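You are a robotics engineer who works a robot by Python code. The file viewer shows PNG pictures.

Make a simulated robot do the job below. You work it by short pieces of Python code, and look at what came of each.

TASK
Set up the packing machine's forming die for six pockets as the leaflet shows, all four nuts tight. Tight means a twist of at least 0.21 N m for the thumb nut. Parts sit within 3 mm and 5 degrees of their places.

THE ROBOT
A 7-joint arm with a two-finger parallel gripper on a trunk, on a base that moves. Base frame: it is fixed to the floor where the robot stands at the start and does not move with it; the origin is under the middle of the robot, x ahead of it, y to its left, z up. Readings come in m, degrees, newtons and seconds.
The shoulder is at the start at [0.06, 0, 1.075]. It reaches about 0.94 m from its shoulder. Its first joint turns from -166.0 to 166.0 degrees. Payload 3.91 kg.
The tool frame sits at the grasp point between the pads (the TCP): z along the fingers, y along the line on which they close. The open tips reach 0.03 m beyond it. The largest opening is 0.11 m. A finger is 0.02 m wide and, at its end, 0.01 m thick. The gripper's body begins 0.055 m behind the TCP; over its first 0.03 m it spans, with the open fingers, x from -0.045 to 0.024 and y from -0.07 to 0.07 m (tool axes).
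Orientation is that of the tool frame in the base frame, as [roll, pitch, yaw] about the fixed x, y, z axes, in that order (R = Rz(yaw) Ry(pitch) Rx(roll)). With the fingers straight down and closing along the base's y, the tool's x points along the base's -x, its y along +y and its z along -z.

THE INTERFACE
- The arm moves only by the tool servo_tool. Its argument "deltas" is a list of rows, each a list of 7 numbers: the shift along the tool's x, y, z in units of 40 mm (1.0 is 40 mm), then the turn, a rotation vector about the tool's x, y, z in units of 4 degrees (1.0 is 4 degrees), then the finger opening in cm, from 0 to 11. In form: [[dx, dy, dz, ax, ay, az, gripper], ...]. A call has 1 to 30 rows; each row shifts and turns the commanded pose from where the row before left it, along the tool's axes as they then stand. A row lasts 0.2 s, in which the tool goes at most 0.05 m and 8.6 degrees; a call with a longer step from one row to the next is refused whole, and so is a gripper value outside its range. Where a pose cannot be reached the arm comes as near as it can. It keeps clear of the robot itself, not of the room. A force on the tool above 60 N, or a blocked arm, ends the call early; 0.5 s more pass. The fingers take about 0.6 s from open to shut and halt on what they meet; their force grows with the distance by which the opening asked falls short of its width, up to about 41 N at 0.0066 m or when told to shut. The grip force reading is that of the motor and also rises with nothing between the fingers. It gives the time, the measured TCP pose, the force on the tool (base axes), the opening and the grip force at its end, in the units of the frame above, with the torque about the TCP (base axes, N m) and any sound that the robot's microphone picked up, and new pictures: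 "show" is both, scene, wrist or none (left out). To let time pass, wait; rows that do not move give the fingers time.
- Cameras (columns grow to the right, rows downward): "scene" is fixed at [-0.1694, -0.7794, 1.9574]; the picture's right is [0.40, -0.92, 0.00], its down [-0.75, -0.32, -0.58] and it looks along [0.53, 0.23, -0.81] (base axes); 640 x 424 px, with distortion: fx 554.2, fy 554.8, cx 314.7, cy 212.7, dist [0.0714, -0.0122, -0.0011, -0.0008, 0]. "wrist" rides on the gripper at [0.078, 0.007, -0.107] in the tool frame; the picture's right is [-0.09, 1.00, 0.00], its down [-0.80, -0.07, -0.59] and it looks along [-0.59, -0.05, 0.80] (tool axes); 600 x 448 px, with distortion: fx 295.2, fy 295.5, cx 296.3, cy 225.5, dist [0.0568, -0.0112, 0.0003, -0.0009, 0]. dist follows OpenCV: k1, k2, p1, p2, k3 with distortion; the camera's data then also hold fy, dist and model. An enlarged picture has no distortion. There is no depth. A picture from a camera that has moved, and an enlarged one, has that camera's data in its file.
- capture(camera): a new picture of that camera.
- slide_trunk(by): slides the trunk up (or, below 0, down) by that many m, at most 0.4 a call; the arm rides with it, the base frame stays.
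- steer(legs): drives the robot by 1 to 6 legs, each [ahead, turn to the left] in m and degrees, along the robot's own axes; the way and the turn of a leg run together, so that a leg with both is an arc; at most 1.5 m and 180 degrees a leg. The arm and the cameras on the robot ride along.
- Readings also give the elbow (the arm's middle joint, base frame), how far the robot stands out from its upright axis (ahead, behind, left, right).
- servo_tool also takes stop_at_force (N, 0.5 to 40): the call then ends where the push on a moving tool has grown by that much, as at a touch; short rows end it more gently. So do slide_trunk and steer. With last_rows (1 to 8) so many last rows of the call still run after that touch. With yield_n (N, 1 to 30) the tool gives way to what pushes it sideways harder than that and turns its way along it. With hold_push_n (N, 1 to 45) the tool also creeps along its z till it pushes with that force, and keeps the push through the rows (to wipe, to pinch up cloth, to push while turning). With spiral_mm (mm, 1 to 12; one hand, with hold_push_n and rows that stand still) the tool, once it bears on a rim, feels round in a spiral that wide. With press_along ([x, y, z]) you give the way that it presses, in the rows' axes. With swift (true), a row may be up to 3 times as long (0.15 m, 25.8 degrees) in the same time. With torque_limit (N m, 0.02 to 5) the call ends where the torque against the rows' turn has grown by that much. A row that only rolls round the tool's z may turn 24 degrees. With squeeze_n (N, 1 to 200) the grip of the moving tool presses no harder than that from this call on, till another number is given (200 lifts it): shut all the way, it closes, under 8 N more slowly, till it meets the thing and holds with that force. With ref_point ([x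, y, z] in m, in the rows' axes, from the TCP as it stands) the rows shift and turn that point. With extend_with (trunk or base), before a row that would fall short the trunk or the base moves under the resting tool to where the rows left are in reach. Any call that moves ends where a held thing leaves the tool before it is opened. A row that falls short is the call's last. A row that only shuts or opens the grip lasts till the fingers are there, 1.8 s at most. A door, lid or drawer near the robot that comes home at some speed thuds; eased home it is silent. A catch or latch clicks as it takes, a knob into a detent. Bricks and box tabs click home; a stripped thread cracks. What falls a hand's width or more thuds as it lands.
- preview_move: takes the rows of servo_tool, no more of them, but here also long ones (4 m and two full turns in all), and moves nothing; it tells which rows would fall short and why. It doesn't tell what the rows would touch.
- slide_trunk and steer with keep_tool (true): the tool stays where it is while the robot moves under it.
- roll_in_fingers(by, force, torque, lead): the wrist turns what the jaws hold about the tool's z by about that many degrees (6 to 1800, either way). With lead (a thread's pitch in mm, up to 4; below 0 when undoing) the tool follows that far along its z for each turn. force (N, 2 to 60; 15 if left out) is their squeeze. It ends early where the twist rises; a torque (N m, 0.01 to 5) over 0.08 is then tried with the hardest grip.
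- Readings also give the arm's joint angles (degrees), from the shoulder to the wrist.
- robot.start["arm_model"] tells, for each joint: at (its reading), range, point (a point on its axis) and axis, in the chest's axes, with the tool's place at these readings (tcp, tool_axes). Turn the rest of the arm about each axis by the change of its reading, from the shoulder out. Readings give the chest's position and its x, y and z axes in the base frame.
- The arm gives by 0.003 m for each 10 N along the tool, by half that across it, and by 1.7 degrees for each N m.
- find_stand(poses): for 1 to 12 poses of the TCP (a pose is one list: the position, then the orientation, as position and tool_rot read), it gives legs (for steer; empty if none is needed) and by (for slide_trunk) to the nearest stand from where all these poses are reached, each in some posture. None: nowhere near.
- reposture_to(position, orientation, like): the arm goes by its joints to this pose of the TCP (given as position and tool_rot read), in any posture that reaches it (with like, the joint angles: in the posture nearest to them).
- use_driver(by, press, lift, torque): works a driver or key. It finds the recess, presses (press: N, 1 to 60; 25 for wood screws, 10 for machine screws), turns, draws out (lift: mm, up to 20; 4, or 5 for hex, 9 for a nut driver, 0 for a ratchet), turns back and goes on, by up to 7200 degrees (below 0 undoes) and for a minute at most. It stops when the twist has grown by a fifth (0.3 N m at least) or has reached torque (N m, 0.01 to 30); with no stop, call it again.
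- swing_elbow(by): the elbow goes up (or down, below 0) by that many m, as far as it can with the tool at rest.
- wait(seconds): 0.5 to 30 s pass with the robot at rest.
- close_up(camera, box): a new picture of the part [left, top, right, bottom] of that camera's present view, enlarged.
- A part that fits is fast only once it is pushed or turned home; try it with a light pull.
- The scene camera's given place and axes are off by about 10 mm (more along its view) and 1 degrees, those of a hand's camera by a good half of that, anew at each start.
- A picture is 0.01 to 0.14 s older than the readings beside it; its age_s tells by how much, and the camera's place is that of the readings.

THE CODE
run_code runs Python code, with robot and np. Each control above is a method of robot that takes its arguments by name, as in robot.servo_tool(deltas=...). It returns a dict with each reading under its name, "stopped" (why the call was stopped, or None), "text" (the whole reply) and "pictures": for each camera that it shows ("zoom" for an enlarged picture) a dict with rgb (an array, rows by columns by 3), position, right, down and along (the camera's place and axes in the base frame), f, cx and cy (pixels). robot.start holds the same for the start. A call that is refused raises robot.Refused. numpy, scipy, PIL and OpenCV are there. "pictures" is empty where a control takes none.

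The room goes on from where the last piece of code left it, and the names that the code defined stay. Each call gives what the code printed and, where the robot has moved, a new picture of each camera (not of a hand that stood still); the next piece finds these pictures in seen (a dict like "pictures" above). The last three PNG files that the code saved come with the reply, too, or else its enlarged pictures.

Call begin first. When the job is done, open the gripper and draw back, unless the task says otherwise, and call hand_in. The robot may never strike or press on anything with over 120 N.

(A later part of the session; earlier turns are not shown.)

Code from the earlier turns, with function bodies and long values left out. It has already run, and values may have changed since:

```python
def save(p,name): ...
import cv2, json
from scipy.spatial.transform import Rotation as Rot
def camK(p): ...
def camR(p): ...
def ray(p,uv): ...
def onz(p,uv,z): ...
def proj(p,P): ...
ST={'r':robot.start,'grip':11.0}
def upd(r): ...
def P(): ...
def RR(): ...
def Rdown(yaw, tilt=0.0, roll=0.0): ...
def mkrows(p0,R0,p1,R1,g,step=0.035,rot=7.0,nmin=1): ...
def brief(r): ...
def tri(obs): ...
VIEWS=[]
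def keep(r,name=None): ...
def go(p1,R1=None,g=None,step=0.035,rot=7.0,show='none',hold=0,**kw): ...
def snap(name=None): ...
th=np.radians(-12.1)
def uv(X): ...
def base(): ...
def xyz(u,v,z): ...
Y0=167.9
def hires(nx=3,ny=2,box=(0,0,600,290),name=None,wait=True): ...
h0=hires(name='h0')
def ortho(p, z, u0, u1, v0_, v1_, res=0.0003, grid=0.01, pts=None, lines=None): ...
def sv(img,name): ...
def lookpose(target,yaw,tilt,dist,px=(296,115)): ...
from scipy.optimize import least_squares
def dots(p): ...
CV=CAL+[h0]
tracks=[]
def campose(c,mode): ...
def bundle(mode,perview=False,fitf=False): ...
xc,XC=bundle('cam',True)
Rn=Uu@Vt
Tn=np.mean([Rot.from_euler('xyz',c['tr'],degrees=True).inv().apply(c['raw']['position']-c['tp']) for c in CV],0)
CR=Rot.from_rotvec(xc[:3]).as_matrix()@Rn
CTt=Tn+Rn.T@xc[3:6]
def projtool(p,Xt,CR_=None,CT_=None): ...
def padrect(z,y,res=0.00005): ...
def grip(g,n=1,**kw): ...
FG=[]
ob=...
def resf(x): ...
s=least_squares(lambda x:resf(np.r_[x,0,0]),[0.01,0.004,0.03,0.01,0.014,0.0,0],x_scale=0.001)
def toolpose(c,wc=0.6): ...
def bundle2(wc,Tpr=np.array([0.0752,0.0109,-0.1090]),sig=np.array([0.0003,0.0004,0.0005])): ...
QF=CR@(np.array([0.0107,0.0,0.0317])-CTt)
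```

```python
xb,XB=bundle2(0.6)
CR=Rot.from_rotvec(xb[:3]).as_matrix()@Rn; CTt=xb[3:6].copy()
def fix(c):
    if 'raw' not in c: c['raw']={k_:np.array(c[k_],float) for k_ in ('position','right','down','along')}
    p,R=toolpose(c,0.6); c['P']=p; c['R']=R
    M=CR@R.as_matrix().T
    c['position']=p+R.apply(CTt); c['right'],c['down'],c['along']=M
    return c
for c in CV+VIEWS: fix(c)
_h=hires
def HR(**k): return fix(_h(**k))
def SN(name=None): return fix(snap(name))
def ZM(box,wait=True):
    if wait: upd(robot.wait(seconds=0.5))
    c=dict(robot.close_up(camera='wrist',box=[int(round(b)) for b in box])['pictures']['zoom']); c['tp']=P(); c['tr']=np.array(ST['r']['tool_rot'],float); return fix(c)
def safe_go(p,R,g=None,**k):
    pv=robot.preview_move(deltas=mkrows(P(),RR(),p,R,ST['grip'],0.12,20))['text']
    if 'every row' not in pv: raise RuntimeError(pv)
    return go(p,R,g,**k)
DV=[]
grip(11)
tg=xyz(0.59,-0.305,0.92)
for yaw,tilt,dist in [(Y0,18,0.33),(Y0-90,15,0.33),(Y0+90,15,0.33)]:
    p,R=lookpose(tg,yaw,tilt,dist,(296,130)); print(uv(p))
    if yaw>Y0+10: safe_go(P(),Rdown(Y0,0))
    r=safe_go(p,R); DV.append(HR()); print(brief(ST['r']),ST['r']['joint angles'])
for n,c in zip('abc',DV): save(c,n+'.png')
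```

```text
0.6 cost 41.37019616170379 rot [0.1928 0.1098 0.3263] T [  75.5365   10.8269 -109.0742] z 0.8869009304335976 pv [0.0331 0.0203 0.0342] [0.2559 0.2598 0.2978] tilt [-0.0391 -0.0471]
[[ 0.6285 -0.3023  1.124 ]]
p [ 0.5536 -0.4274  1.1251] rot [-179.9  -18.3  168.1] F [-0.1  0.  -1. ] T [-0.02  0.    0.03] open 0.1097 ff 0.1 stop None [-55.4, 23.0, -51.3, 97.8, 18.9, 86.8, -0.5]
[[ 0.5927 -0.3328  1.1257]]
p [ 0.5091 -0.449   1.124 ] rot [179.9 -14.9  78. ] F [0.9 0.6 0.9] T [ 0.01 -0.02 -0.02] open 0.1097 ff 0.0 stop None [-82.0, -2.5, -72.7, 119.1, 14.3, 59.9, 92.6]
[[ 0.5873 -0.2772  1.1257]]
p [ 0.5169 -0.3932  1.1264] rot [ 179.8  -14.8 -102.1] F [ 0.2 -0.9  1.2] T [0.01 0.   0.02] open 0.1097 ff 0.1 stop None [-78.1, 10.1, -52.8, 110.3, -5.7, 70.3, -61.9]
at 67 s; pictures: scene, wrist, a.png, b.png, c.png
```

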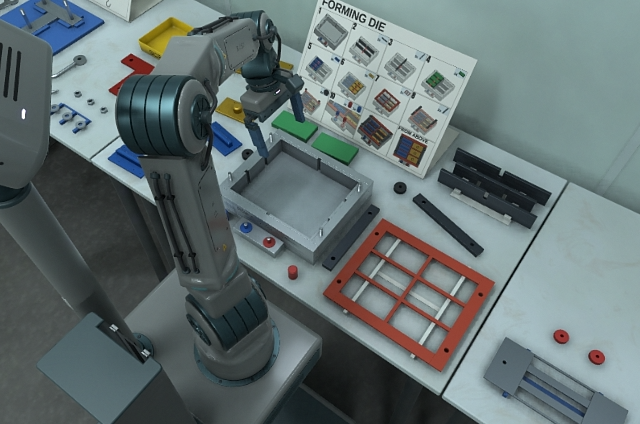

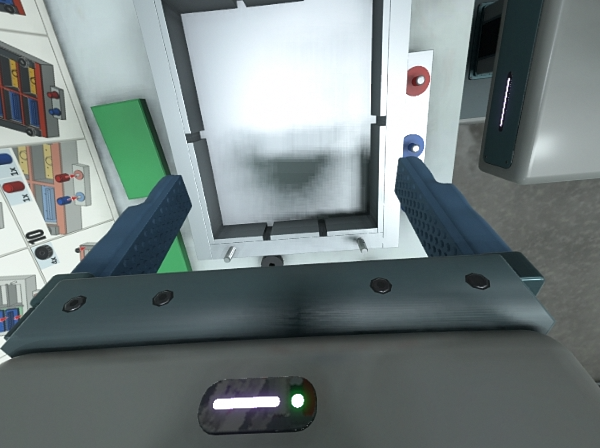

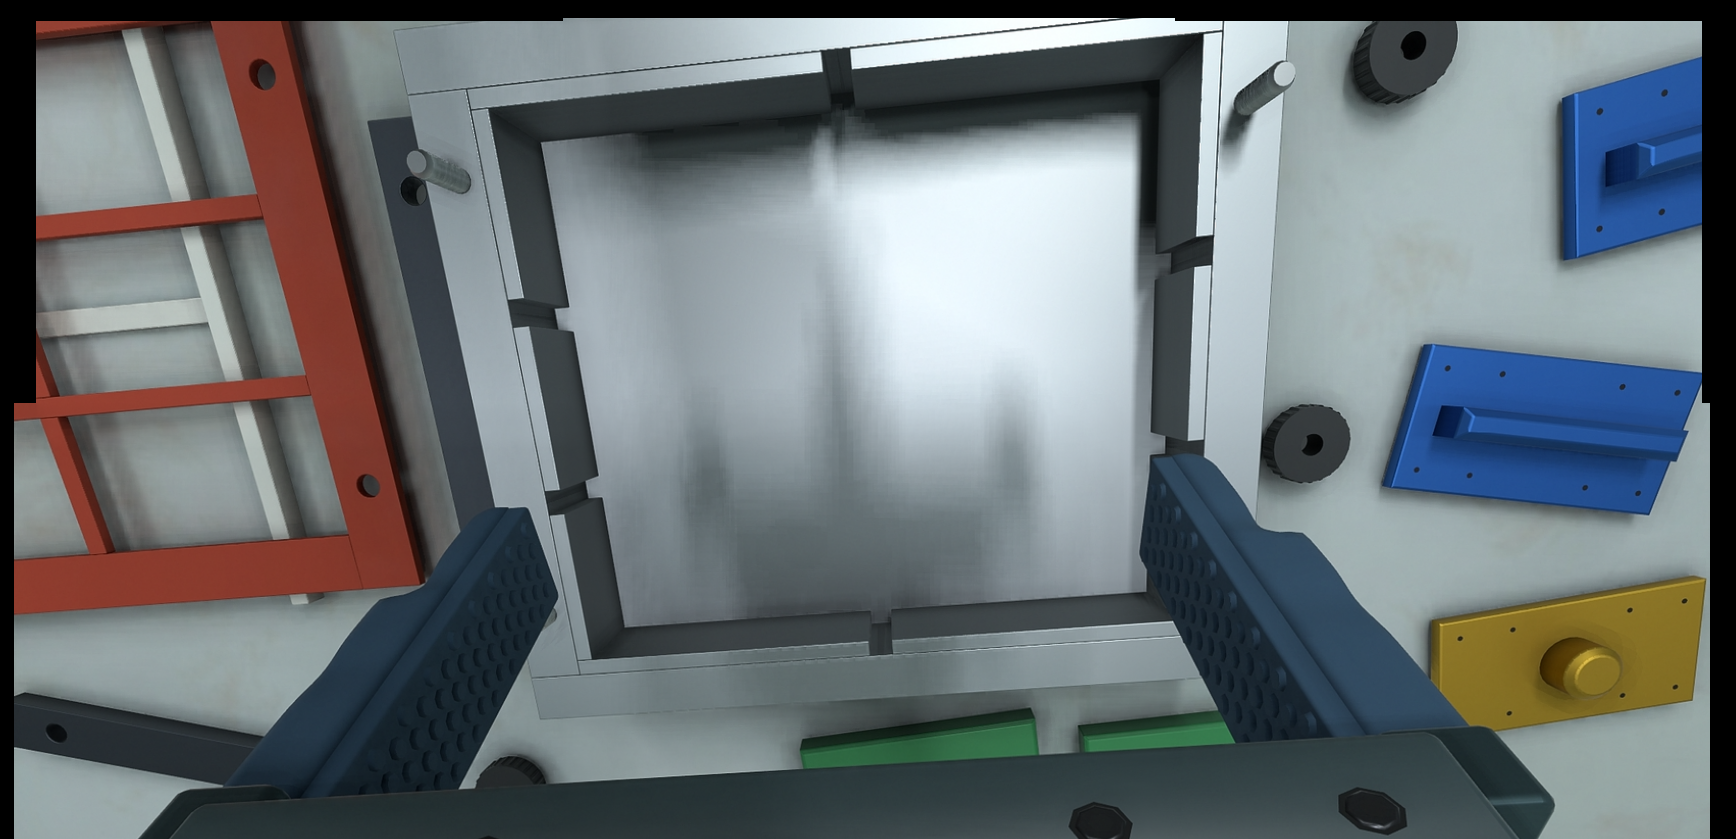

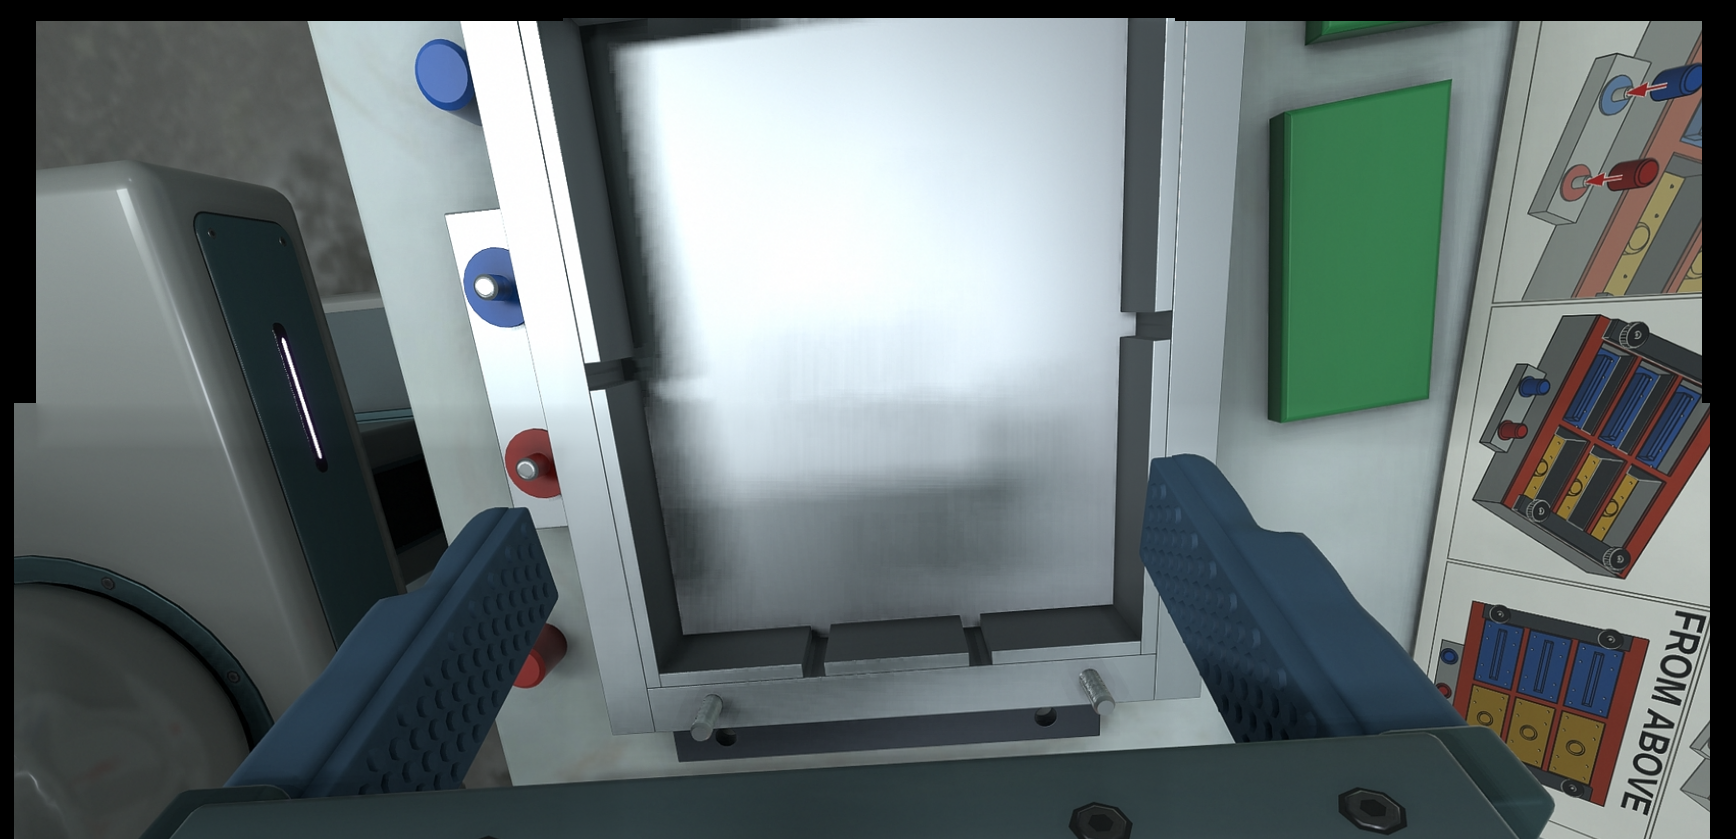

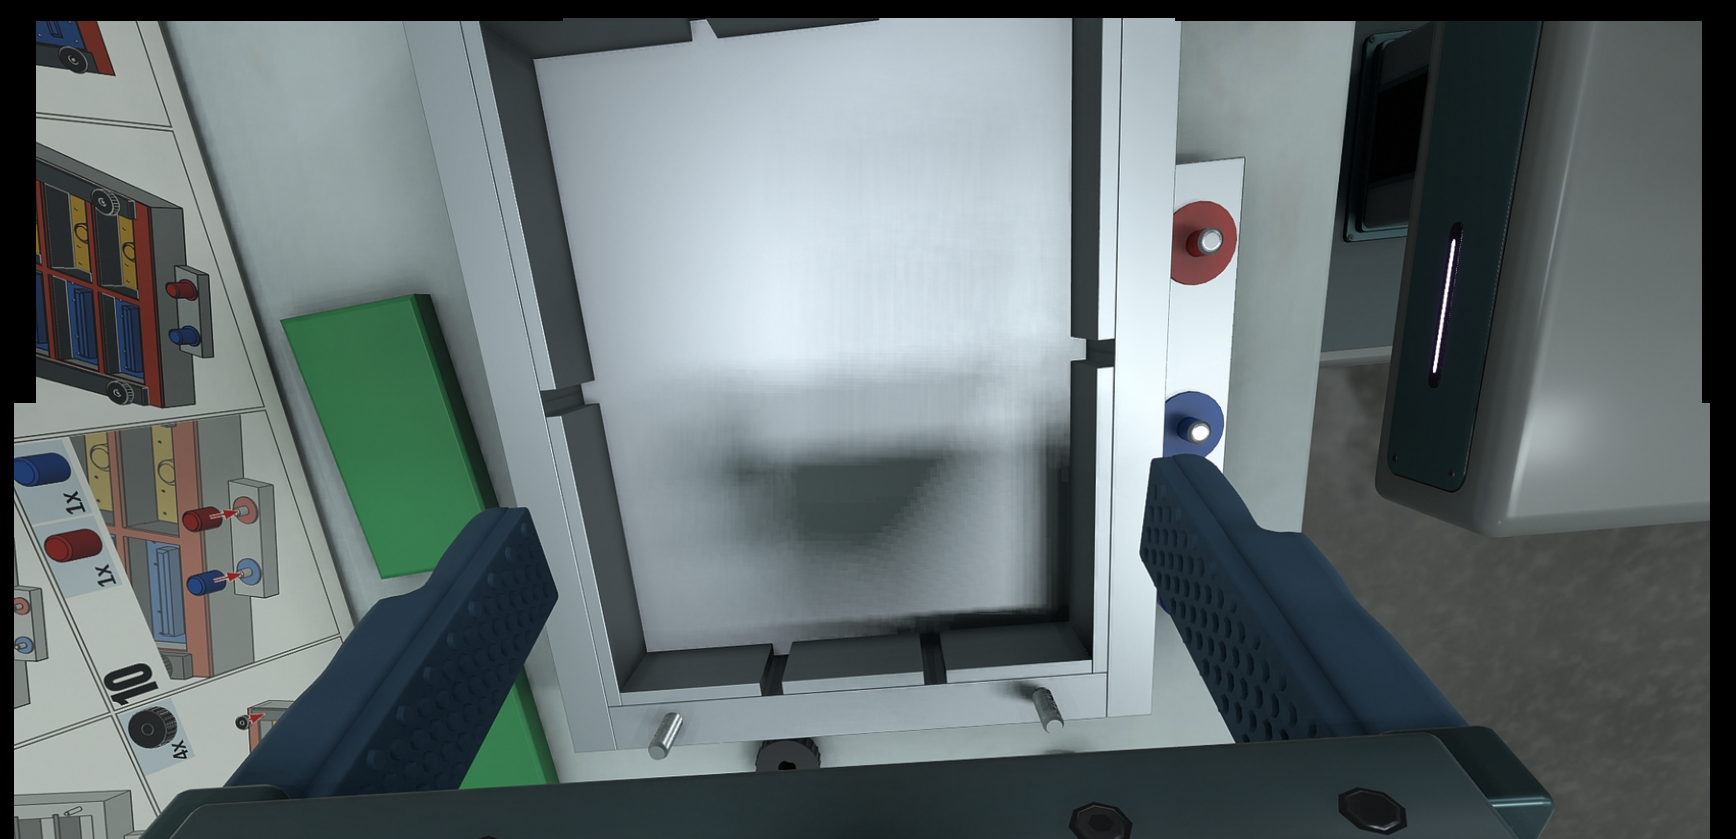

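```python
def T3(name,obs):
    X,e=tri(obs); print(name,uv(X)[0]*1000,e); return X
A,B,C=DV
T3('top FR',[(A,(592,659)),(B,(1140,641)),(h0,(590,754))])
T3('top NR',[(A,(490,108)),(B,(660,674)),(h0,(455,148))])
T3('top NL',[(A,(1203,34)),(C,(1092,660)),(h0,(1301,58))])
T3('floor NR',[(A,(541,142)),(B,(683,635)),(h0,(517,171))])
T3('floor FR',[(A,(625,628)),(B,(1113,605)),(C,(534,60)),(h0,(625,703))])
T3('stud NR',[(A,(417,162)),(B,(701,733)),(h0,(369,220))])
T3('stud NL',[(A,(1283,73)),(C,(1053,724)),(h0,(1403,119))])
T3('stud FR',[(B,(1105,707)),(h0,(508,743))])
T3('nip B',[(B,(485,286)),(C,(1199,432))])
T3('nip R',[(B,(527,469)),(C,(1211,241))])
T3('green top',[(B,(1285,114)),(C,(497,560))])
T3('green top2',[(B,(1282,421)),(C,(414,295))])
T3('green bot2',[(B,(1269,417)),(C,(430,295))])
T3('green top3',[(B,(1429,399)),(C,(281,320))])
```

```text
top FR [ 691.7571 -412.3499  943.461 ] [0.2, 0.2, 0.1]
top NR [ 506.1486 -413.0417  943.6167] [0.6, 0.5, 0.1]
top NL [ 505.1561 -190.8416  946.5527] [0.2, 0.3, 0.1]
floor NR [ 505.2256 -414.2184  897.6013] [0.4, 0.3, 0.1]
floor FR [ 692.0534 -412.3357  900.0636] [0.1, 0.6, 0.8, 0.3]
stud NR [ 524.4987 -429.2833  965.9601] [0.4, 0.6, 0.3]
stud NL [ 524.4212 -177.5723  972.9833] [0.5, 0.4, 0.2]
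stud FR [ 672.9366 -426.4965  969.4083] [0.0, 0.0]
nip B [ 458.9235 -268.4424  914.6072] [0.2, 0.2]
nip R [ 459.2084 -334.5397  914.5307] [0.5, 0.5]
green top [ 742.6131 -237.8759  909.8585] [0.3, 0.3]
green top2 [ 760.1103 -342.2794  889.6919] [0.4, 0.4]
green bot2 [ 761.7716 -342.666   873.2771] [0.4, 0.4]
green top3 [ 815.5662 -337.7352  891.4709] [0.7, 0.7]
at 67 s; pictures: none, as the robot has not moved
```

```python
def pproj(c,X,dp=None):
    X=np.asarray(X,float).reshape(-1,3); o=np.array(c['position']); M=np.array([c['right'],c['down'],c['along']])
    if dp is not None: M=M@Rot.from_rotvec(dp[:3]).as_matrix().T; o=o+dp[3:]
    q=(X-o)@M.T
    return np.c_[q[:,0]/q[:,2]*c['f']+c['cx'],q[:,1]/q[:,2]*c['f']+c['cy']]
def gmask(c,op):
    H,Wd=c['rgb'].shape[:2]; m=np.ones((H,Wd),np.uint8)
    def box(x0,x1,y0,y1,z0,z1):
        pts=projtool(c,[[x,y,z] for x in(x0,x1) for y in(y0,y1) for z in(z0,z1)])
        cv2.fillConvexPoly(m,cv2.convexHull(np.clip(pts,-2e4,2e4).astype(np.int32)),0)
    for s in(-1,1):
        box(-0.0105,0.0105,s*(op/2-0.0005),s*(op/2+0.011),-0.06,0.0305); box(-0.0105,0.0105,s*(op/2),s*(op/2+0.017),-0.06,0.005)
    k=c['f']/295.2
    poly=(np.array([[-100,330],[50,272],[520,249],[700,330],[700,600],[-100,600]])-[296.3,225.5])*k+[c['cx'],c['cy']]
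    cv2.fillConvexPoly(m,poly.astype(np.int32),0)
    m[c['rgb'].max(2)==0]=0
    return cv2.erode(m,np.ones((9,9),np.uint8),borderValue=0)
def prep(c,op=None):
    if 'fimg' not in c:
        c['fimg']=cv2.GaussianBlur(np.sqrt(c['rgb'].astype(np.float32))*16,(0,0),0.8); c['mask']=gmask(c,c.get('op',0.11) if op is None else op)
def edgesearch(c,q,t,w,thr=2.0):
    n=np.c_[-t[:,1],t[:,0]]; s=np.arange(-w-2,w+2.01,0.5); prof=0
    for a in(-2,0,2):
        g=q[:,None,:]+s[None,:,None]*n[:,None,:]+a*t[:,None,:]
        prof=prof+cv2.remap(c['fimg'],g[...,0].astype(np.float32),g[...,1].astype(np.float32),cv2.INTER_LINEAR)/3
    G=np.linalg.norm(prof[:,2:]-prof[:,:-2],axis=2); ss=s[1:-1]
    Gw=G*np.exp(-0.5*(ss/(w*0.9))**2); Gw[:,:2]=0; Gw[:,-2:]=0
    pk=(G>=np.roll(G,1,1))&(G>=np.roll(G,-1,1)); i=(Gw*pk).argmax(1).clip(1,len(ss)-2); r=np.arange(len(q))
    a,b,cc=G[r,i-1],G[r,i],G[r,i+1]; off=ss[i]+0.5*np.clip(0.5*(a-cc)/np.minimum(a-2*b+cc,-1e-6),-1,1)
    H,Wd=c['mask'].shape; qi=np.round(q).astype(int); ins=(qi[:,0]>=0)&(qi[:,0]<Wd)&(qi[:,1]>=0)&(qi[:,1]<H)
    ok=ins.copy(); ok[ins]=c['mask'][qi[ins,1],qi[ins,0]]>0
    return q+off[:,None]*n,n,ok&(b>thr)
def seg(a,b,n=12,m=0.06):
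    a=np.array(a,float);b=np.array(b,float); s=np.linspace(m,1-m,n)[:,None]; return np.c_[a+(b-a)*s,np.tile((b-a)/np.linalg.norm(b-a),(n,1))]
def circ(cn,r,n=24,a0=0,a1=360):
    a=np.radians(np.linspace(a0,a1,n,endpoint=False)); return np.c_[cn[0]+r*np.cos(a),cn[1]+r*np.sin(a),np.full(n,cn[2]),-np.sin(a),np.cos(a),np.zeros(n)]
def efit(model,x0,views,sig=None,ws=(14,8,4,3),perview=True,verbose=True,thr=2.0):
    # model(x,c)-> N x 6 (point, tangent) in base frame
    x0=np.array(x0,float); nx=len(x0); sig=np.full(nx,0.01) if sig is None else np.array(sig,float)
    x=np.r_[x0,np.zeros(6*len(views) if perview else 0)]
    for c in views: prep(c)
    dpf=lambda x,i:(x[nx+6*i:nx+6*i+6] if perview else None)
    for w in ws:
        ob=[]
        for i,c in enumerate(views):
            M=model(x[:nx],c); q=pproj(c,M[:,:3],dpf(x,i)); t=pproj(c,M[:,:3]+1e-4*M[:,3:],dpf(x,i))-q; t/=np.linalg.norm(t,axis=1)[:,None]
            ob.append(edgesearch(c,q,t,w*c['f']/854 if c['f']>900 else w,thr))
        def res(x):
            out=[]
            for i,c in enumerate(views):
                e,n,ok=ob[i]; q=pproj(c,model(x[:nx],c)[:,:3],dpf(x,i)); r=((q-e)*n).sum(1)[ok]/max(0.5,w/6)
                out.append(np.sign(r)*np.sqrt(np.log1p(r*r)))
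            out.append((x[:nx]-x0)/sig)
            if perview: out.append((x[nx:].reshape(-1,6)/np.array([0.0005]*3+[0.0003]*3)).ravel())
            return np.concatenate(out)
        s=least_squares(res,x,x_scale=0.001,max_nfev=25); x=s.x
    rs=[]
    for i,c in enumerate(views):
        e,n,ok=ob[i]; q=pproj(c,model(x[:nx],c)[:,:3],dpf(x,i)); r=((q-e)*n).sum(1)[ok]; rs.append((int(ok.sum()),len(ok),round(float(np.median(abs(r))),2) if ok.any() else None,round(float((abs(r)<1.2).mean()),2) if ok.any() else None)); c['dp']=dpf(x,i)
    if verbose: print('fit',rs)
    return x[:nx]
def overlay(c,M,dp='auto',gam=0.75,crop=False,scale=1):
    im=(255*(c['rgb']/255.)**gam).astype(np.uint8)
    if scale!=1: im=cv2.resize(im,None,fx=scale,fy=scale,interpolation=cv2.INTER_CUBIC)
    q=(pproj(c,M[:,:3],c.get('dp') if isinstance(dp,str) else dp)+0.5)*scale-0.5
    for a in q:
        if abs(a).max()<1e4: cv2.circle(im,(int(a[0]*16),int(a[1]*16)),22,(255,0,255),-1,cv2.LINE_AA,4)
    if crop:
        lo=np.maximum(q.min(0)-60,0).astype(int); hi=(q.max(0)+60).astype(int); im=im[lo[1]:hi[1],lo[0]:hi[0]]
    return im
def place(M,u,v,z,ang):
    # local (a along u, b along v) -> base ; ang in rad relative to the table frame
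    R=Rot.from_euler('z',th+ang); return np.c_[R.apply(M[:,:3])+xyz(u,v,z),R.apply(M[:,3:])]
def diemodel(x,c=None):
    u,v,z,ang,A_,B_,dep,sw,sd,sp,Ao,Bo=x; L=[]
    for s in(-1,1):
        for a0,a1 in((-A_,-sp-sw),(-sp+sw,sp-sw),(sp+sw,A_)):
            L.append(seg((a0,s*B_,0),(a1,s*B_,0),8)); L.append(seg((a0,s*B_,-dep),(a1,s*B_,-dep),6))
        for b0,b1 in((-B_,-sw),(sw,B_)):
            L.append(seg((s*A_,b0,0),(s*A_,b1,0),12)); L.append(seg((s*A_,b0,-dep),(s*A_,b1,-dep),8))
        for t in(-1,1):
            L.append(seg((s*A_,t*sw,0),(s*(A_+sd),t*sw,0),3,0.3))
            for k in(-1,1): L.append(seg((k*sp+t*sw,s*B_,0),(k*sp+t*sw,s*(B_+sd),0),3,0.3))
        L.append(seg((s*(A_+sd),-sw,0),(s*(A_+sd),sw,0),3,0.3))
        for k in(-1,1): L.append(seg((k*sp-sw,s*(B_+sd),0),(k*sp+sw,s*(B_+sd),0),3,0.3))
        L.append(seg((s*Ao,-Bo,0),(s*Ao,Bo,0),16)); L.append(seg((-Ao,s*Bo,0),(Ao,s*Bo,0),16))
    return place(np.vstack(L),u,v,z,ang)
print(uv(onz(A,[[592,659],[490,108],[1203,34],[395,30],[541,719],[822,52],[850,48],[510,299],[514,327],[546,490],[550,515],[525,298]],0.944))*1000)
x0=[0.599,-0.3015,0.944,0,0.093,0.111,0.044,0.004,0.005,0.032,0.116,0.134]
xd=efit(diemodel,x0,[A,B,C,h0],ws=(16,10,6,4,3)); print(xd*1000)
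for c in [A,B,C,h0]: print(c['dp']*1000)
sv(overlay(A,diemodel(xd),crop=True),'a.png'); sv(overlay(B,diemodel(xd),crop=True),'b.png')
```

```text
[[ 691.3896 -412.1657  944.    ]
 [ 505.6842 -412.7435  944.    ]
 [ 504.5755 -190.0577  944.    ]
 [ 482.3902 -438.1333  944.    ]
 [ 715.0047 -436.9467  944.    ]
 [ 499.4506 -305.9341  944.    ]
 [ 499.1308 -297.22    944.    ]
 [ 561.7682 -417.8259  944.    ]
 [ 570.6422 -418.2581  944.    ]
 [ 626.1355 -417.7558  944.    ]
 [ 635.2106 -418.0092  944.    ]
 [ 561.854  -412.6277  944.    ]]
fit [(235, 282, 0.13, 0.99), (186, 282, 0.17, 0.99), (203, 282, 0.12, 0.97), (196, 282, 0.17, 0.98)]
[ 597.9841 -301.1667  942.055     5.5826   93.678   112.4216   44.0247    4.4844    5.9121   32.4452  116.9227  137.702 ]
[ 0.1463  0.0655 -0.0751  0.1929  0.0701  0.0021]
[-0.208   1.0376  0.1993 -0.2254 -0.1765  0.021 ]
[-0.3074  0.2059  0.889   0.1161 -0.0006 -0.0037]
[ 0.4145  0.1736 -1.0204 -0.0816  0.1054 -0.0174]
at 67 s; pictures: a.png, b.png
```

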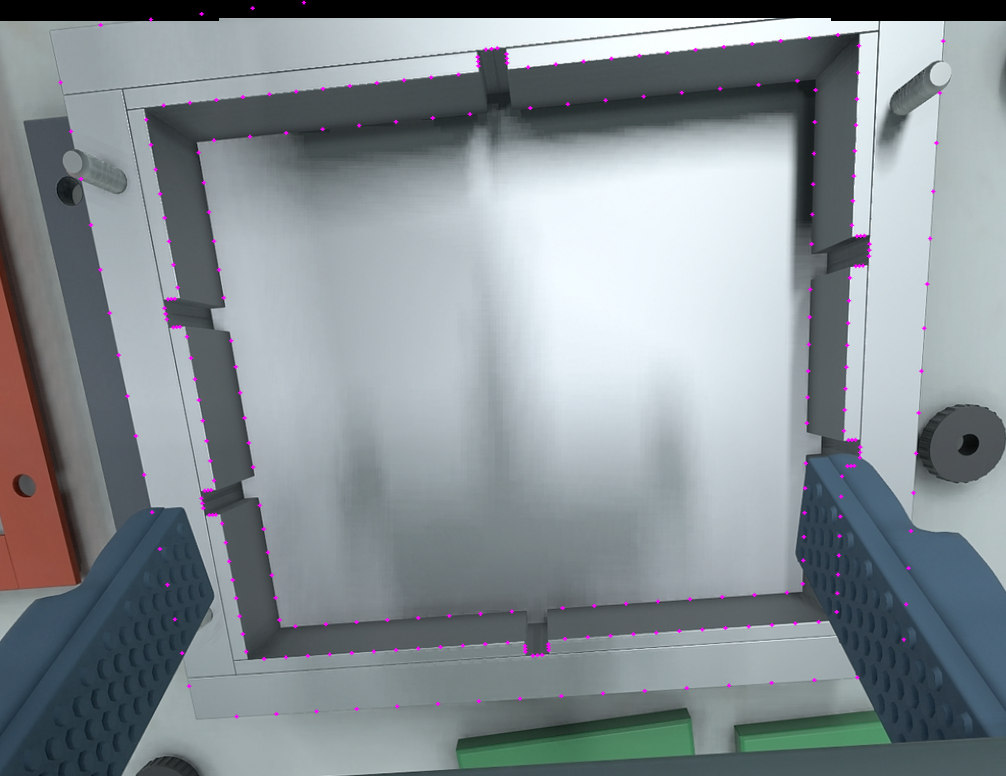

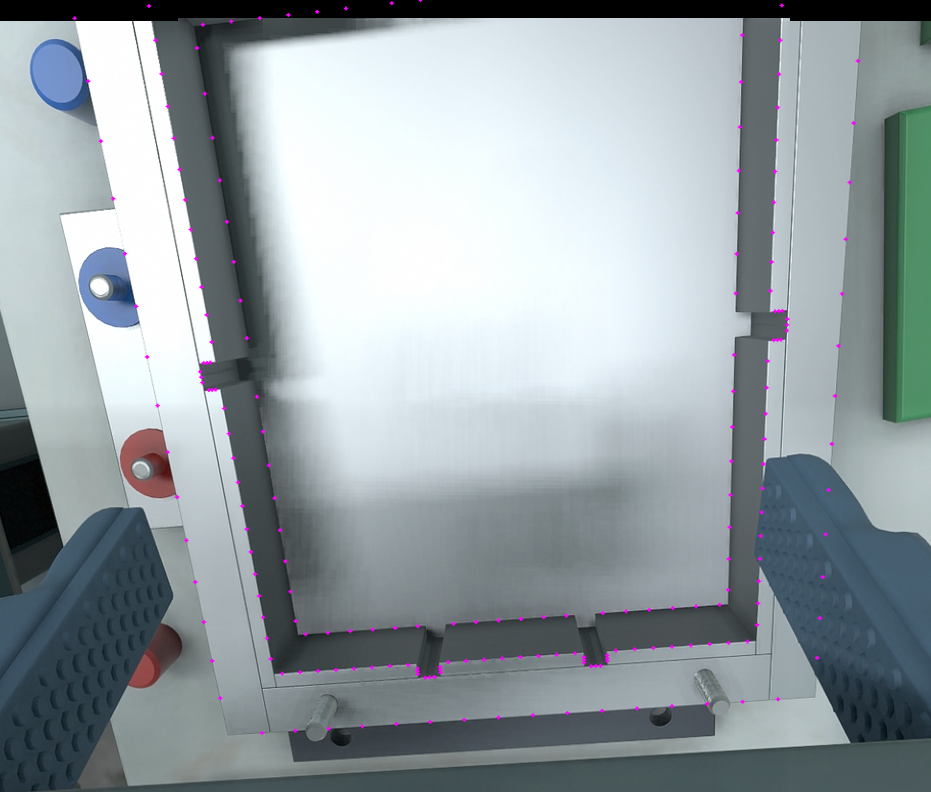

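```python
DIE=xd.copy()
RV=[]
safe_go(xyz(0.62,-0.55,1.12),Rdown(Y0,0))
tg=xyz(0.87,-0.685,0.92)
for yaw,tilt,dist in [(Y0,-10,0.33),(Y0-60,0,0.30)]:
    p,R=lookpose(tg,yaw,tilt,dist,(296,130)); print(uv(p))
    r=safe_go(p,R); RV.append(HR()); print(brief(ST['r']),ST['r']['joint angles'])
for n,c in zip('abc',RV): sv((255*(c['rgb']/255.)**0.7).astype(np.uint8),n+'.png')
```

```text
[[ 0.8082 -0.6823  1.1182]]
p [ 0.646  -0.8395  1.1164] rot [-179.9    9.8  167.9] F [ 0.1 -0.4  0.2] T [ 0.03 -0.01  0.  ] open 0.1097 ff 0.1 stop None [-3.6, 42.8, -53.4, 71.0, 40.7, 75.0, -47.4]
[[ 0.8631 -0.6694  1.0974]]
p [ 0.7052 -0.8334  1.0965] rot [-179.9   -0.2  107.6] F [0.5 1.  1.2] T [-0.03  0.01  0.02] open 0.1097 ff 0.0 stop None [1.6, 58.8, -59.1, 44.2, 47.3, 93.9, 22.3]
at 75 s; pictures: scene, wrist, a.png, b.png
```

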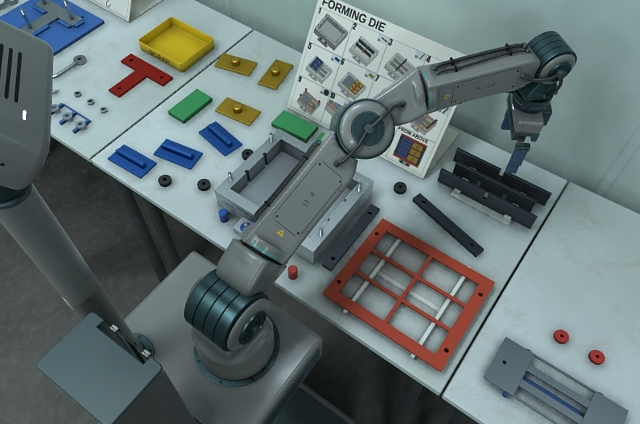

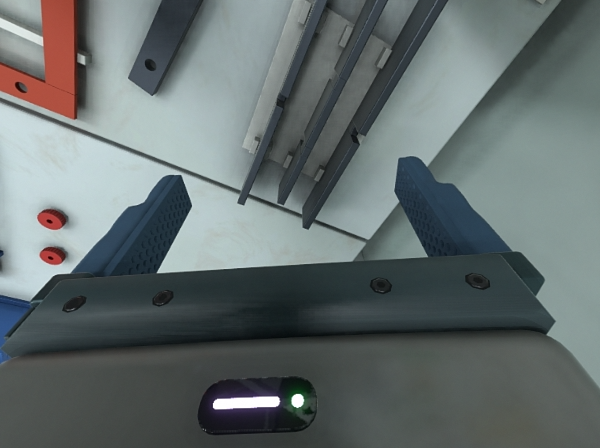

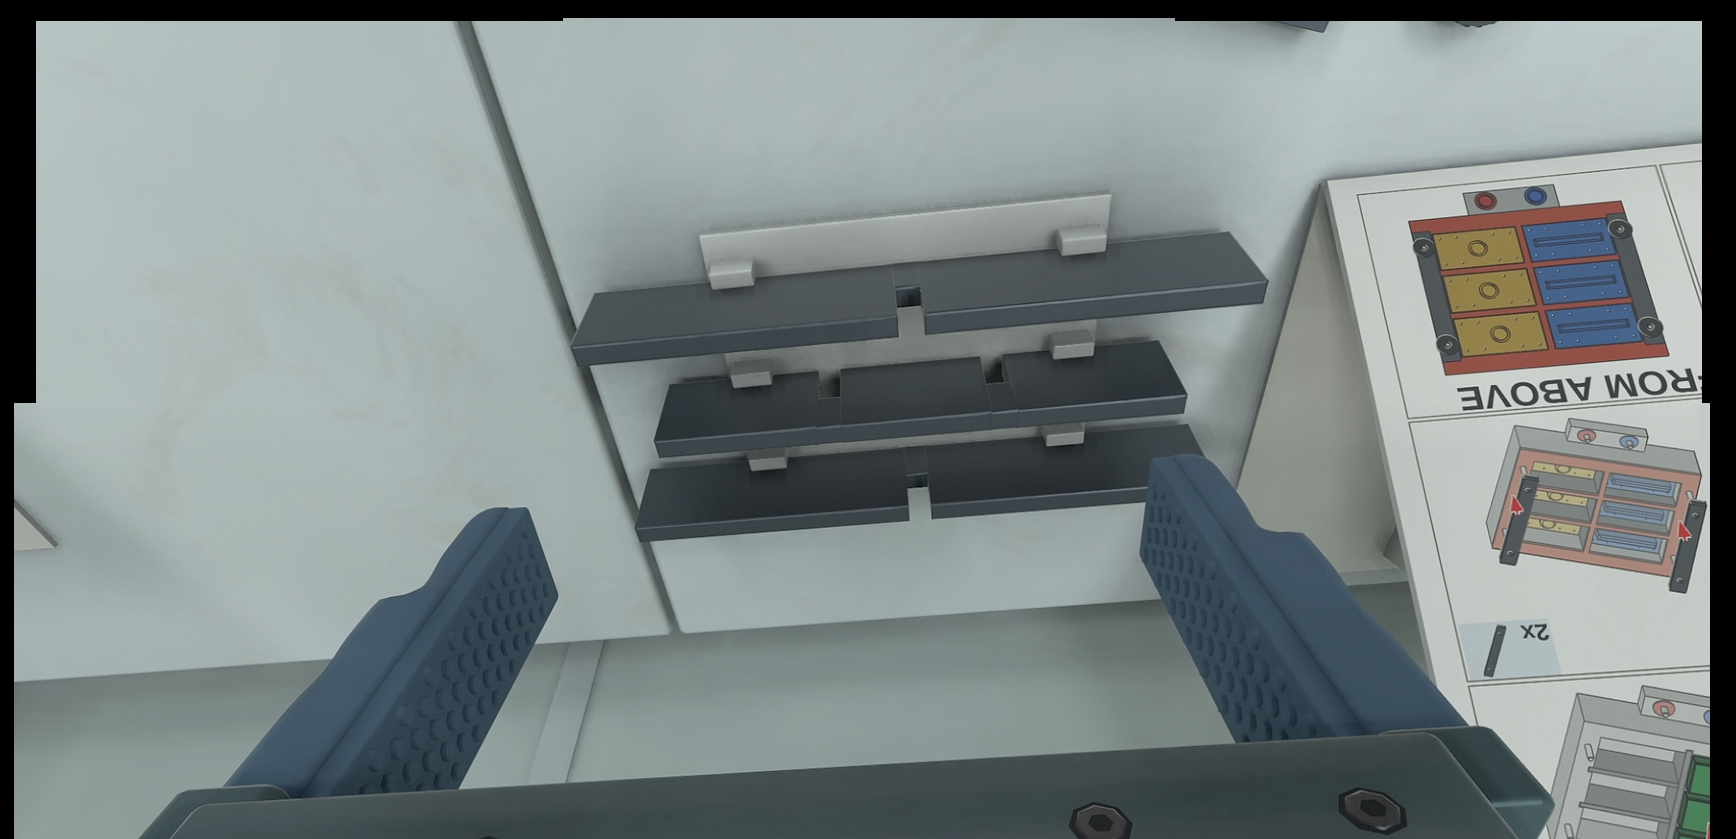

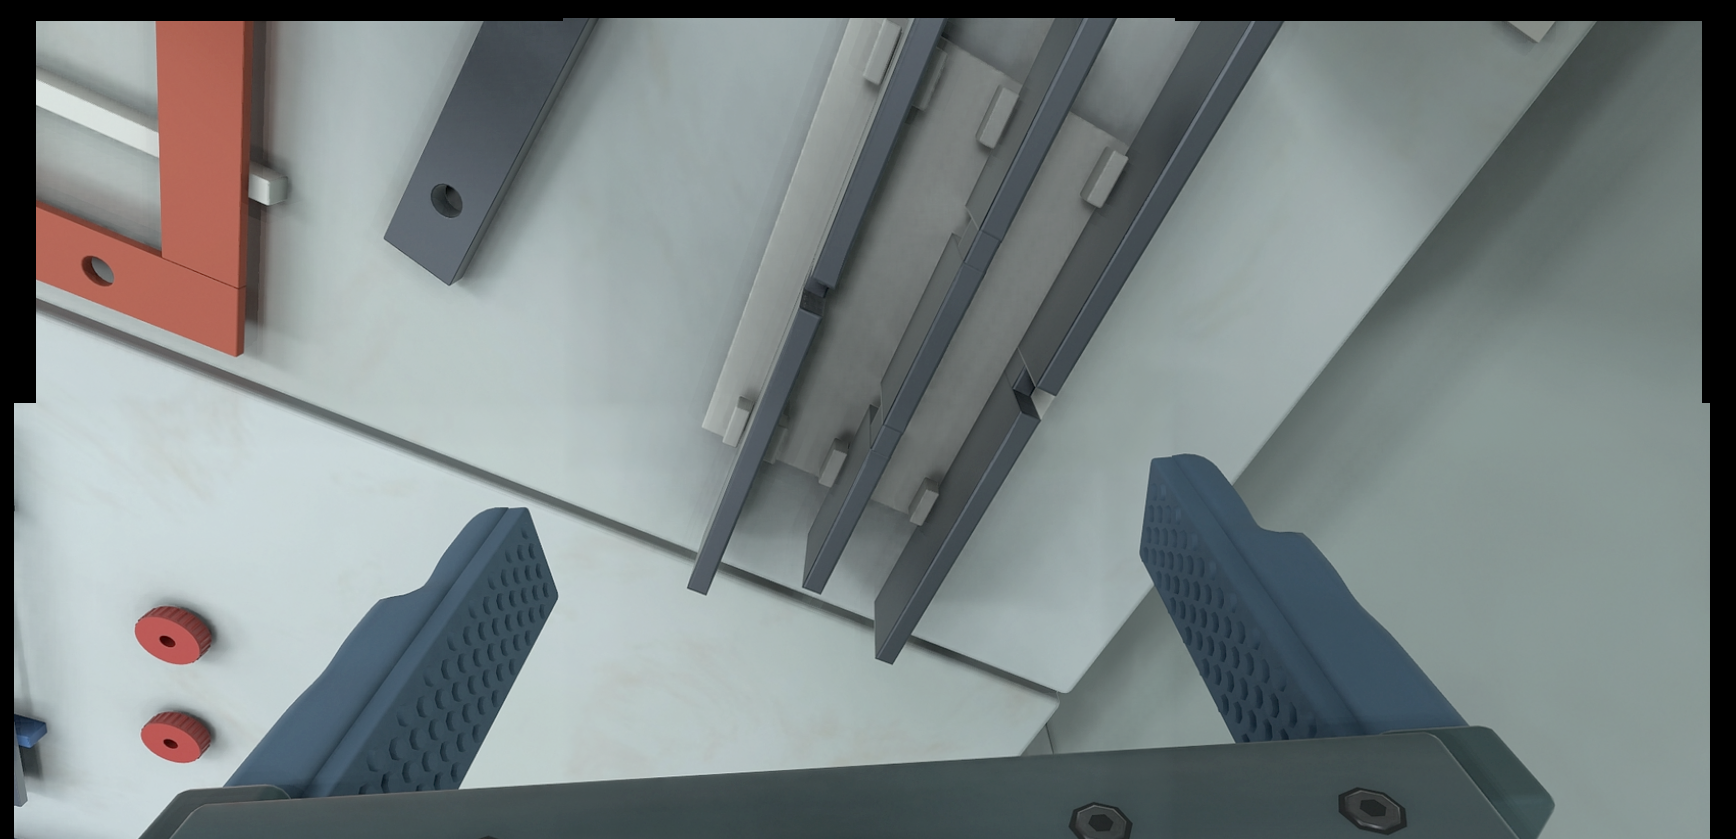

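```python
A,B=RV
X1=T3('d1 end near',[(A,(571,347)),(B,(688,588))]); T3('d1 end far',[(A,(578,366)),(B,(706,595))])
T3('d2 end near',[(A,(655,441)),(B,(803,587))]); T3('d2 end far',[(A,(660,458)),(B,(821,594))])
T3('d3 end near',[(A,(636,527)),(B,(876,657))]); T3('d3 end far',[(A,(640,542)),(B,(892,664))])
T3('d3 bottom',[(A,(651,470)),(B,(875,602))]); T3('rack',[(A,(699,235)),(B,(702,427))])
print(uv(onz(A,[[1268,282],[1264,302],[1187,395],[897,319],[924,316]],X1[2]))*1000)
```

```text
d1 end near [ 847.8585 -783.3597  928.5205] [0.1, 0.1]
d1 end far [ 855.0749 -783.3123  928.5383] [0.2, 0.2]
d2 end near [ 887.4433 -763.9768  928.7299] [0.2, 0.2]
d2 end far [ 894.9127 -763.9068  928.8824] [0.1, 0.1]
d3 end near [ 927.1613 -782.356   928.5183] [0.2, 0.2]
d3 end far [ 934.4276 -782.4501  929.2334] [0.0, 0.0]
d3 bottom [ 927.1722 -782.5259  887.5691] [0.2, 0.2]
rack [ 831.3953 -740.0801  882.9293] [0.3, 0.3]
[[ 846.418  -546.349   928.5205]
 [ 853.214  -545.9242  928.5205]
 [ 886.2055 -565.1854  928.5205]
 [ 847.9722 -669.6917  928.5205]
 [ 847.7487 -660.4836  928.5205]]
at 75 s; pictures: none, as the robot has not moved
```

```python
def boxedges(c,T,hx,hy,z0,z1,n=(10,14,4),bottom=True):
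    # visible edges of an upright box; T places local points in the base frame
    L=[]; R=Rot.from_euler('z',th+T[3]); o=R.inv().apply(np.array(c['position'])-xyz(*T[:3]))
    for s in(-1,1):
        L.append(seg((s*hx,-hy,z1),(s*hx,hy,z1),n[1],0.05)); L.append(seg((-hx,s*hy,z1),(hx,s*hy,z1),n[0],0.2 if hx<0.01 else 0.08))
    sx=c.setdefault(('sx',round(T[0],2) if False else 0),None)
    return L,o
def rackmodel(x,c):
    z,hh,t,Ll,Ls=x[:5]; L=[]
    for k in range(3):
        u,v,an=x[5+3*k:8+3*k]; hy=Ls if k==1 else Ll; M=[]
        for s in(-1,1):
            M.append(seg((s*t,-hy,0),(s*t,hy,0),24,0.03)); M.append(seg((-t,s*hy,0),(t,s*hy,0),4,0.25))
            if c is RV[0] or (k>0): M.append(seg((-t,s*hy,-hh),(-t,s*hy,0),5,0.2)); M.append(seg((-t,s*hy,-hh),(-t,s*(hy-0.02),-hh),5,0.2))
        L.append(place(np.vstack(M),u,v,z,an))
    return np.vstack(L)
xr=efit(rackmodel,[0.9286,0.042,0.0037,0.1185,0.0995,0.8508,-0.6647,0.006,0.8905,-0.6645,0.006,0.930,-0.664,0.006],RV,ws=(8,5,4,3),thr=1.2); print(xr*1000)
sv(overlay(A,rackmodel(xr,A),crop=True,scale=1.6),'a.png')
for u in (0.851,0.93):
    for yw in (Y0-90,Y0+90):
        for z in (0.94,1.0):
            print(u,yw,z,robot.preview_move(deltas=mkrows(P(),RR(),xyz(u,-0.665,z),Rdown(yw),3,0.1,20))['text'])
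```

```text
fit [(215, 228, 0.13, 0.98), (171, 208, 0.23, 0.89)]
[ 928.4958   42.16      3.8451  118.7375   99.7892  850.6561 -664.8896    5.5332  890.6465 -664.6826    4.6777  930.5305 -664.4008    4.7935]
0.851 77.9 0.94 every row is in reach
0.851 77.9 1.0 every row is in reach
0.851 257.9 0.94 every row is in reach
0.851 257.9 1.0 every row is in reach
0.93 77.9 0.94 every row is in reach
0.93 77.9 1.0 would fall short: row 2 (row 2: the arm is stretched; short by 0.01 m and 2.0 degrees; the last pose is in reach with the trunk moved by 0.05 m; with extend_with the robot looks for a place from which the rows are in reach)
0.93 257.9 0.94 every row is in reach
0.93 257.9 1.0 would fall short: row 8 (row 8: the arm is stretched; short by 0.008 m and 9.0 degrees; the last pose is in reach with the trunk moved by 0.05 m; with extend_with the robot looks for a place from which the rows are in reach)
at 75 s; pictures: scene, wrist, a.png
```

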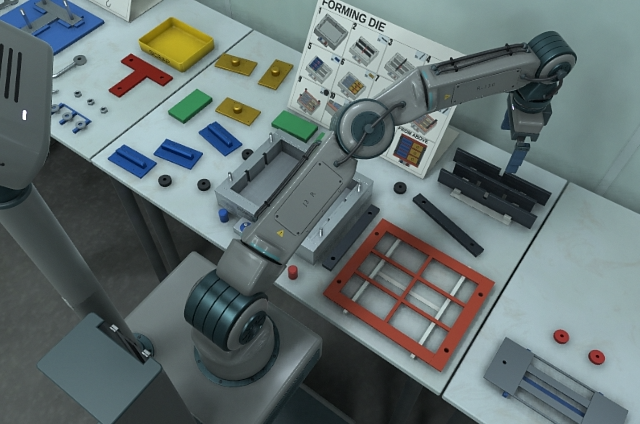

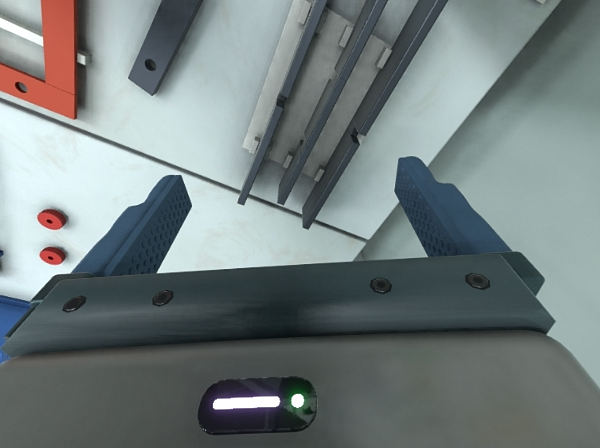

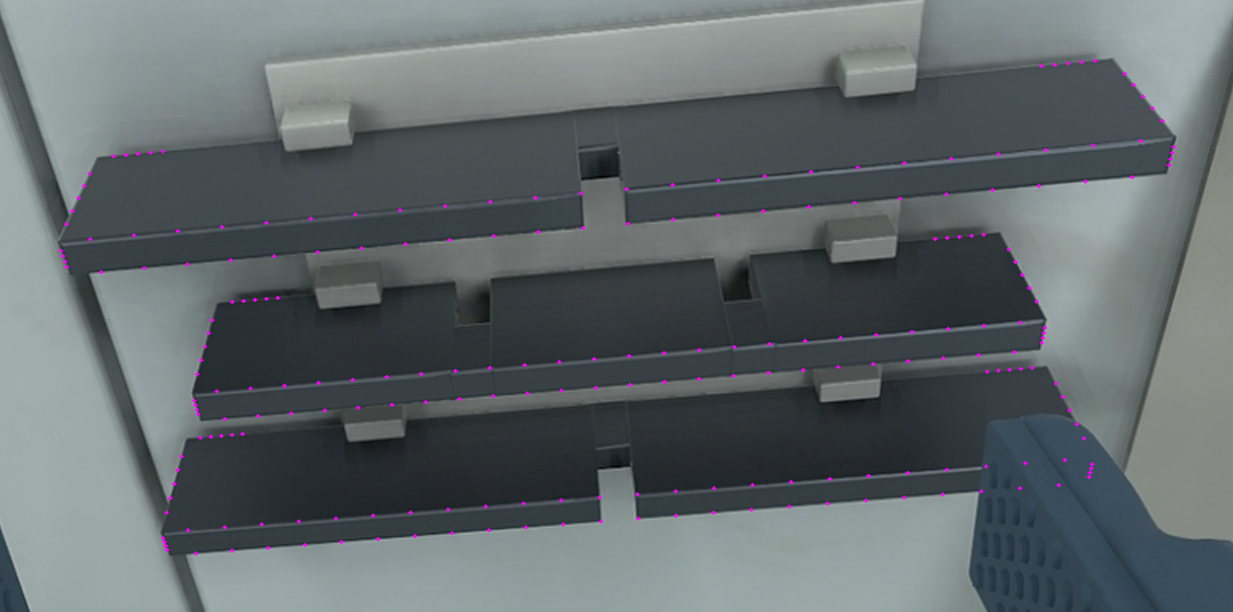

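```python
RACK=xr.copy()
def fused():
    c=SN(); VIEWS.pop(); return c['P'],c['R']
def rel(dp=(0,0,0),dr=(0,0,0),g=None,step=0.035,rot=7.0,hold=0,nmin=1,R=None,**kw):
    # dp, dr (deg rotvec) in base axes
    if g is None: g=ST['grip']
    ST['grip']=g; R=RR() if R is None else R
    rows=mkrows(np.zeros(3),R,np.array(dp,float),Rot.from_rotvec(np.radians(dr))*R,g,step,rot,nmin)+[[0,0,0,0,0,0,g]]*hold
    assert len(rows)<=30
    r=upd(robot.servo_tool(deltas=rows,show='none',**kw)); return r
def goc(p,R,g=None,n=2,tol=0.0004,tola=0.08,**k):
    r=safe_go(p,R,g,**k)
    for i in range(n+1):
        pf,Rf=fused(); e=np.array(p)-pf; er=np.degrees((R*Rf.inv()).as_rotvec())
        if i==n or (abs(e).max()<tol and abs(er).max()<tola): break
        rel(e,er,R=Rf)
    print('goc err uv',uv(e)[0]*1000,er,'iters',i); return pf,Rf
safe_go(xyz(0.80,-0.665,1.08),Rdown(Y0+10))
r=upd(robot.slide_trunk(by=0.05)); print(r['trunk travel left (down, up)'],r['stopped'])
Yd=Y0+90+np.degrees(0.005)
safe_go(xyz(0.82,-0.665,1.06),Rdown(Yd),g=2.6)
pf,Rf=goc(xyz(0.8507,-0.6649,0.975),Rdown(Yd)); print(brief(ST['r']),ST['r']['joint angles'])
c=HR(); c['op']=0.026; sv(overlay(c,rackmodel(RACK,c)),'a.png')
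```

```text
[-0.57, 0.04] None
goc err uv [-0.7094  0.3444 -0.0201] [ 0.049  -0.1062 -0.0706] iters 2
p [ 0.6932 -0.83    0.9756] rot [ 179.9   -0.1 -101.8] F [-0.9 -1.   0.9] T [-0.03  0.02 -0.05] open 0.0260 ff 0.0 stop None [5.5, 57.9, -31.1, 64.3, 28.8, 65.0, -126.2]
at 86 s; pictures: scene, wrist, a.png
```

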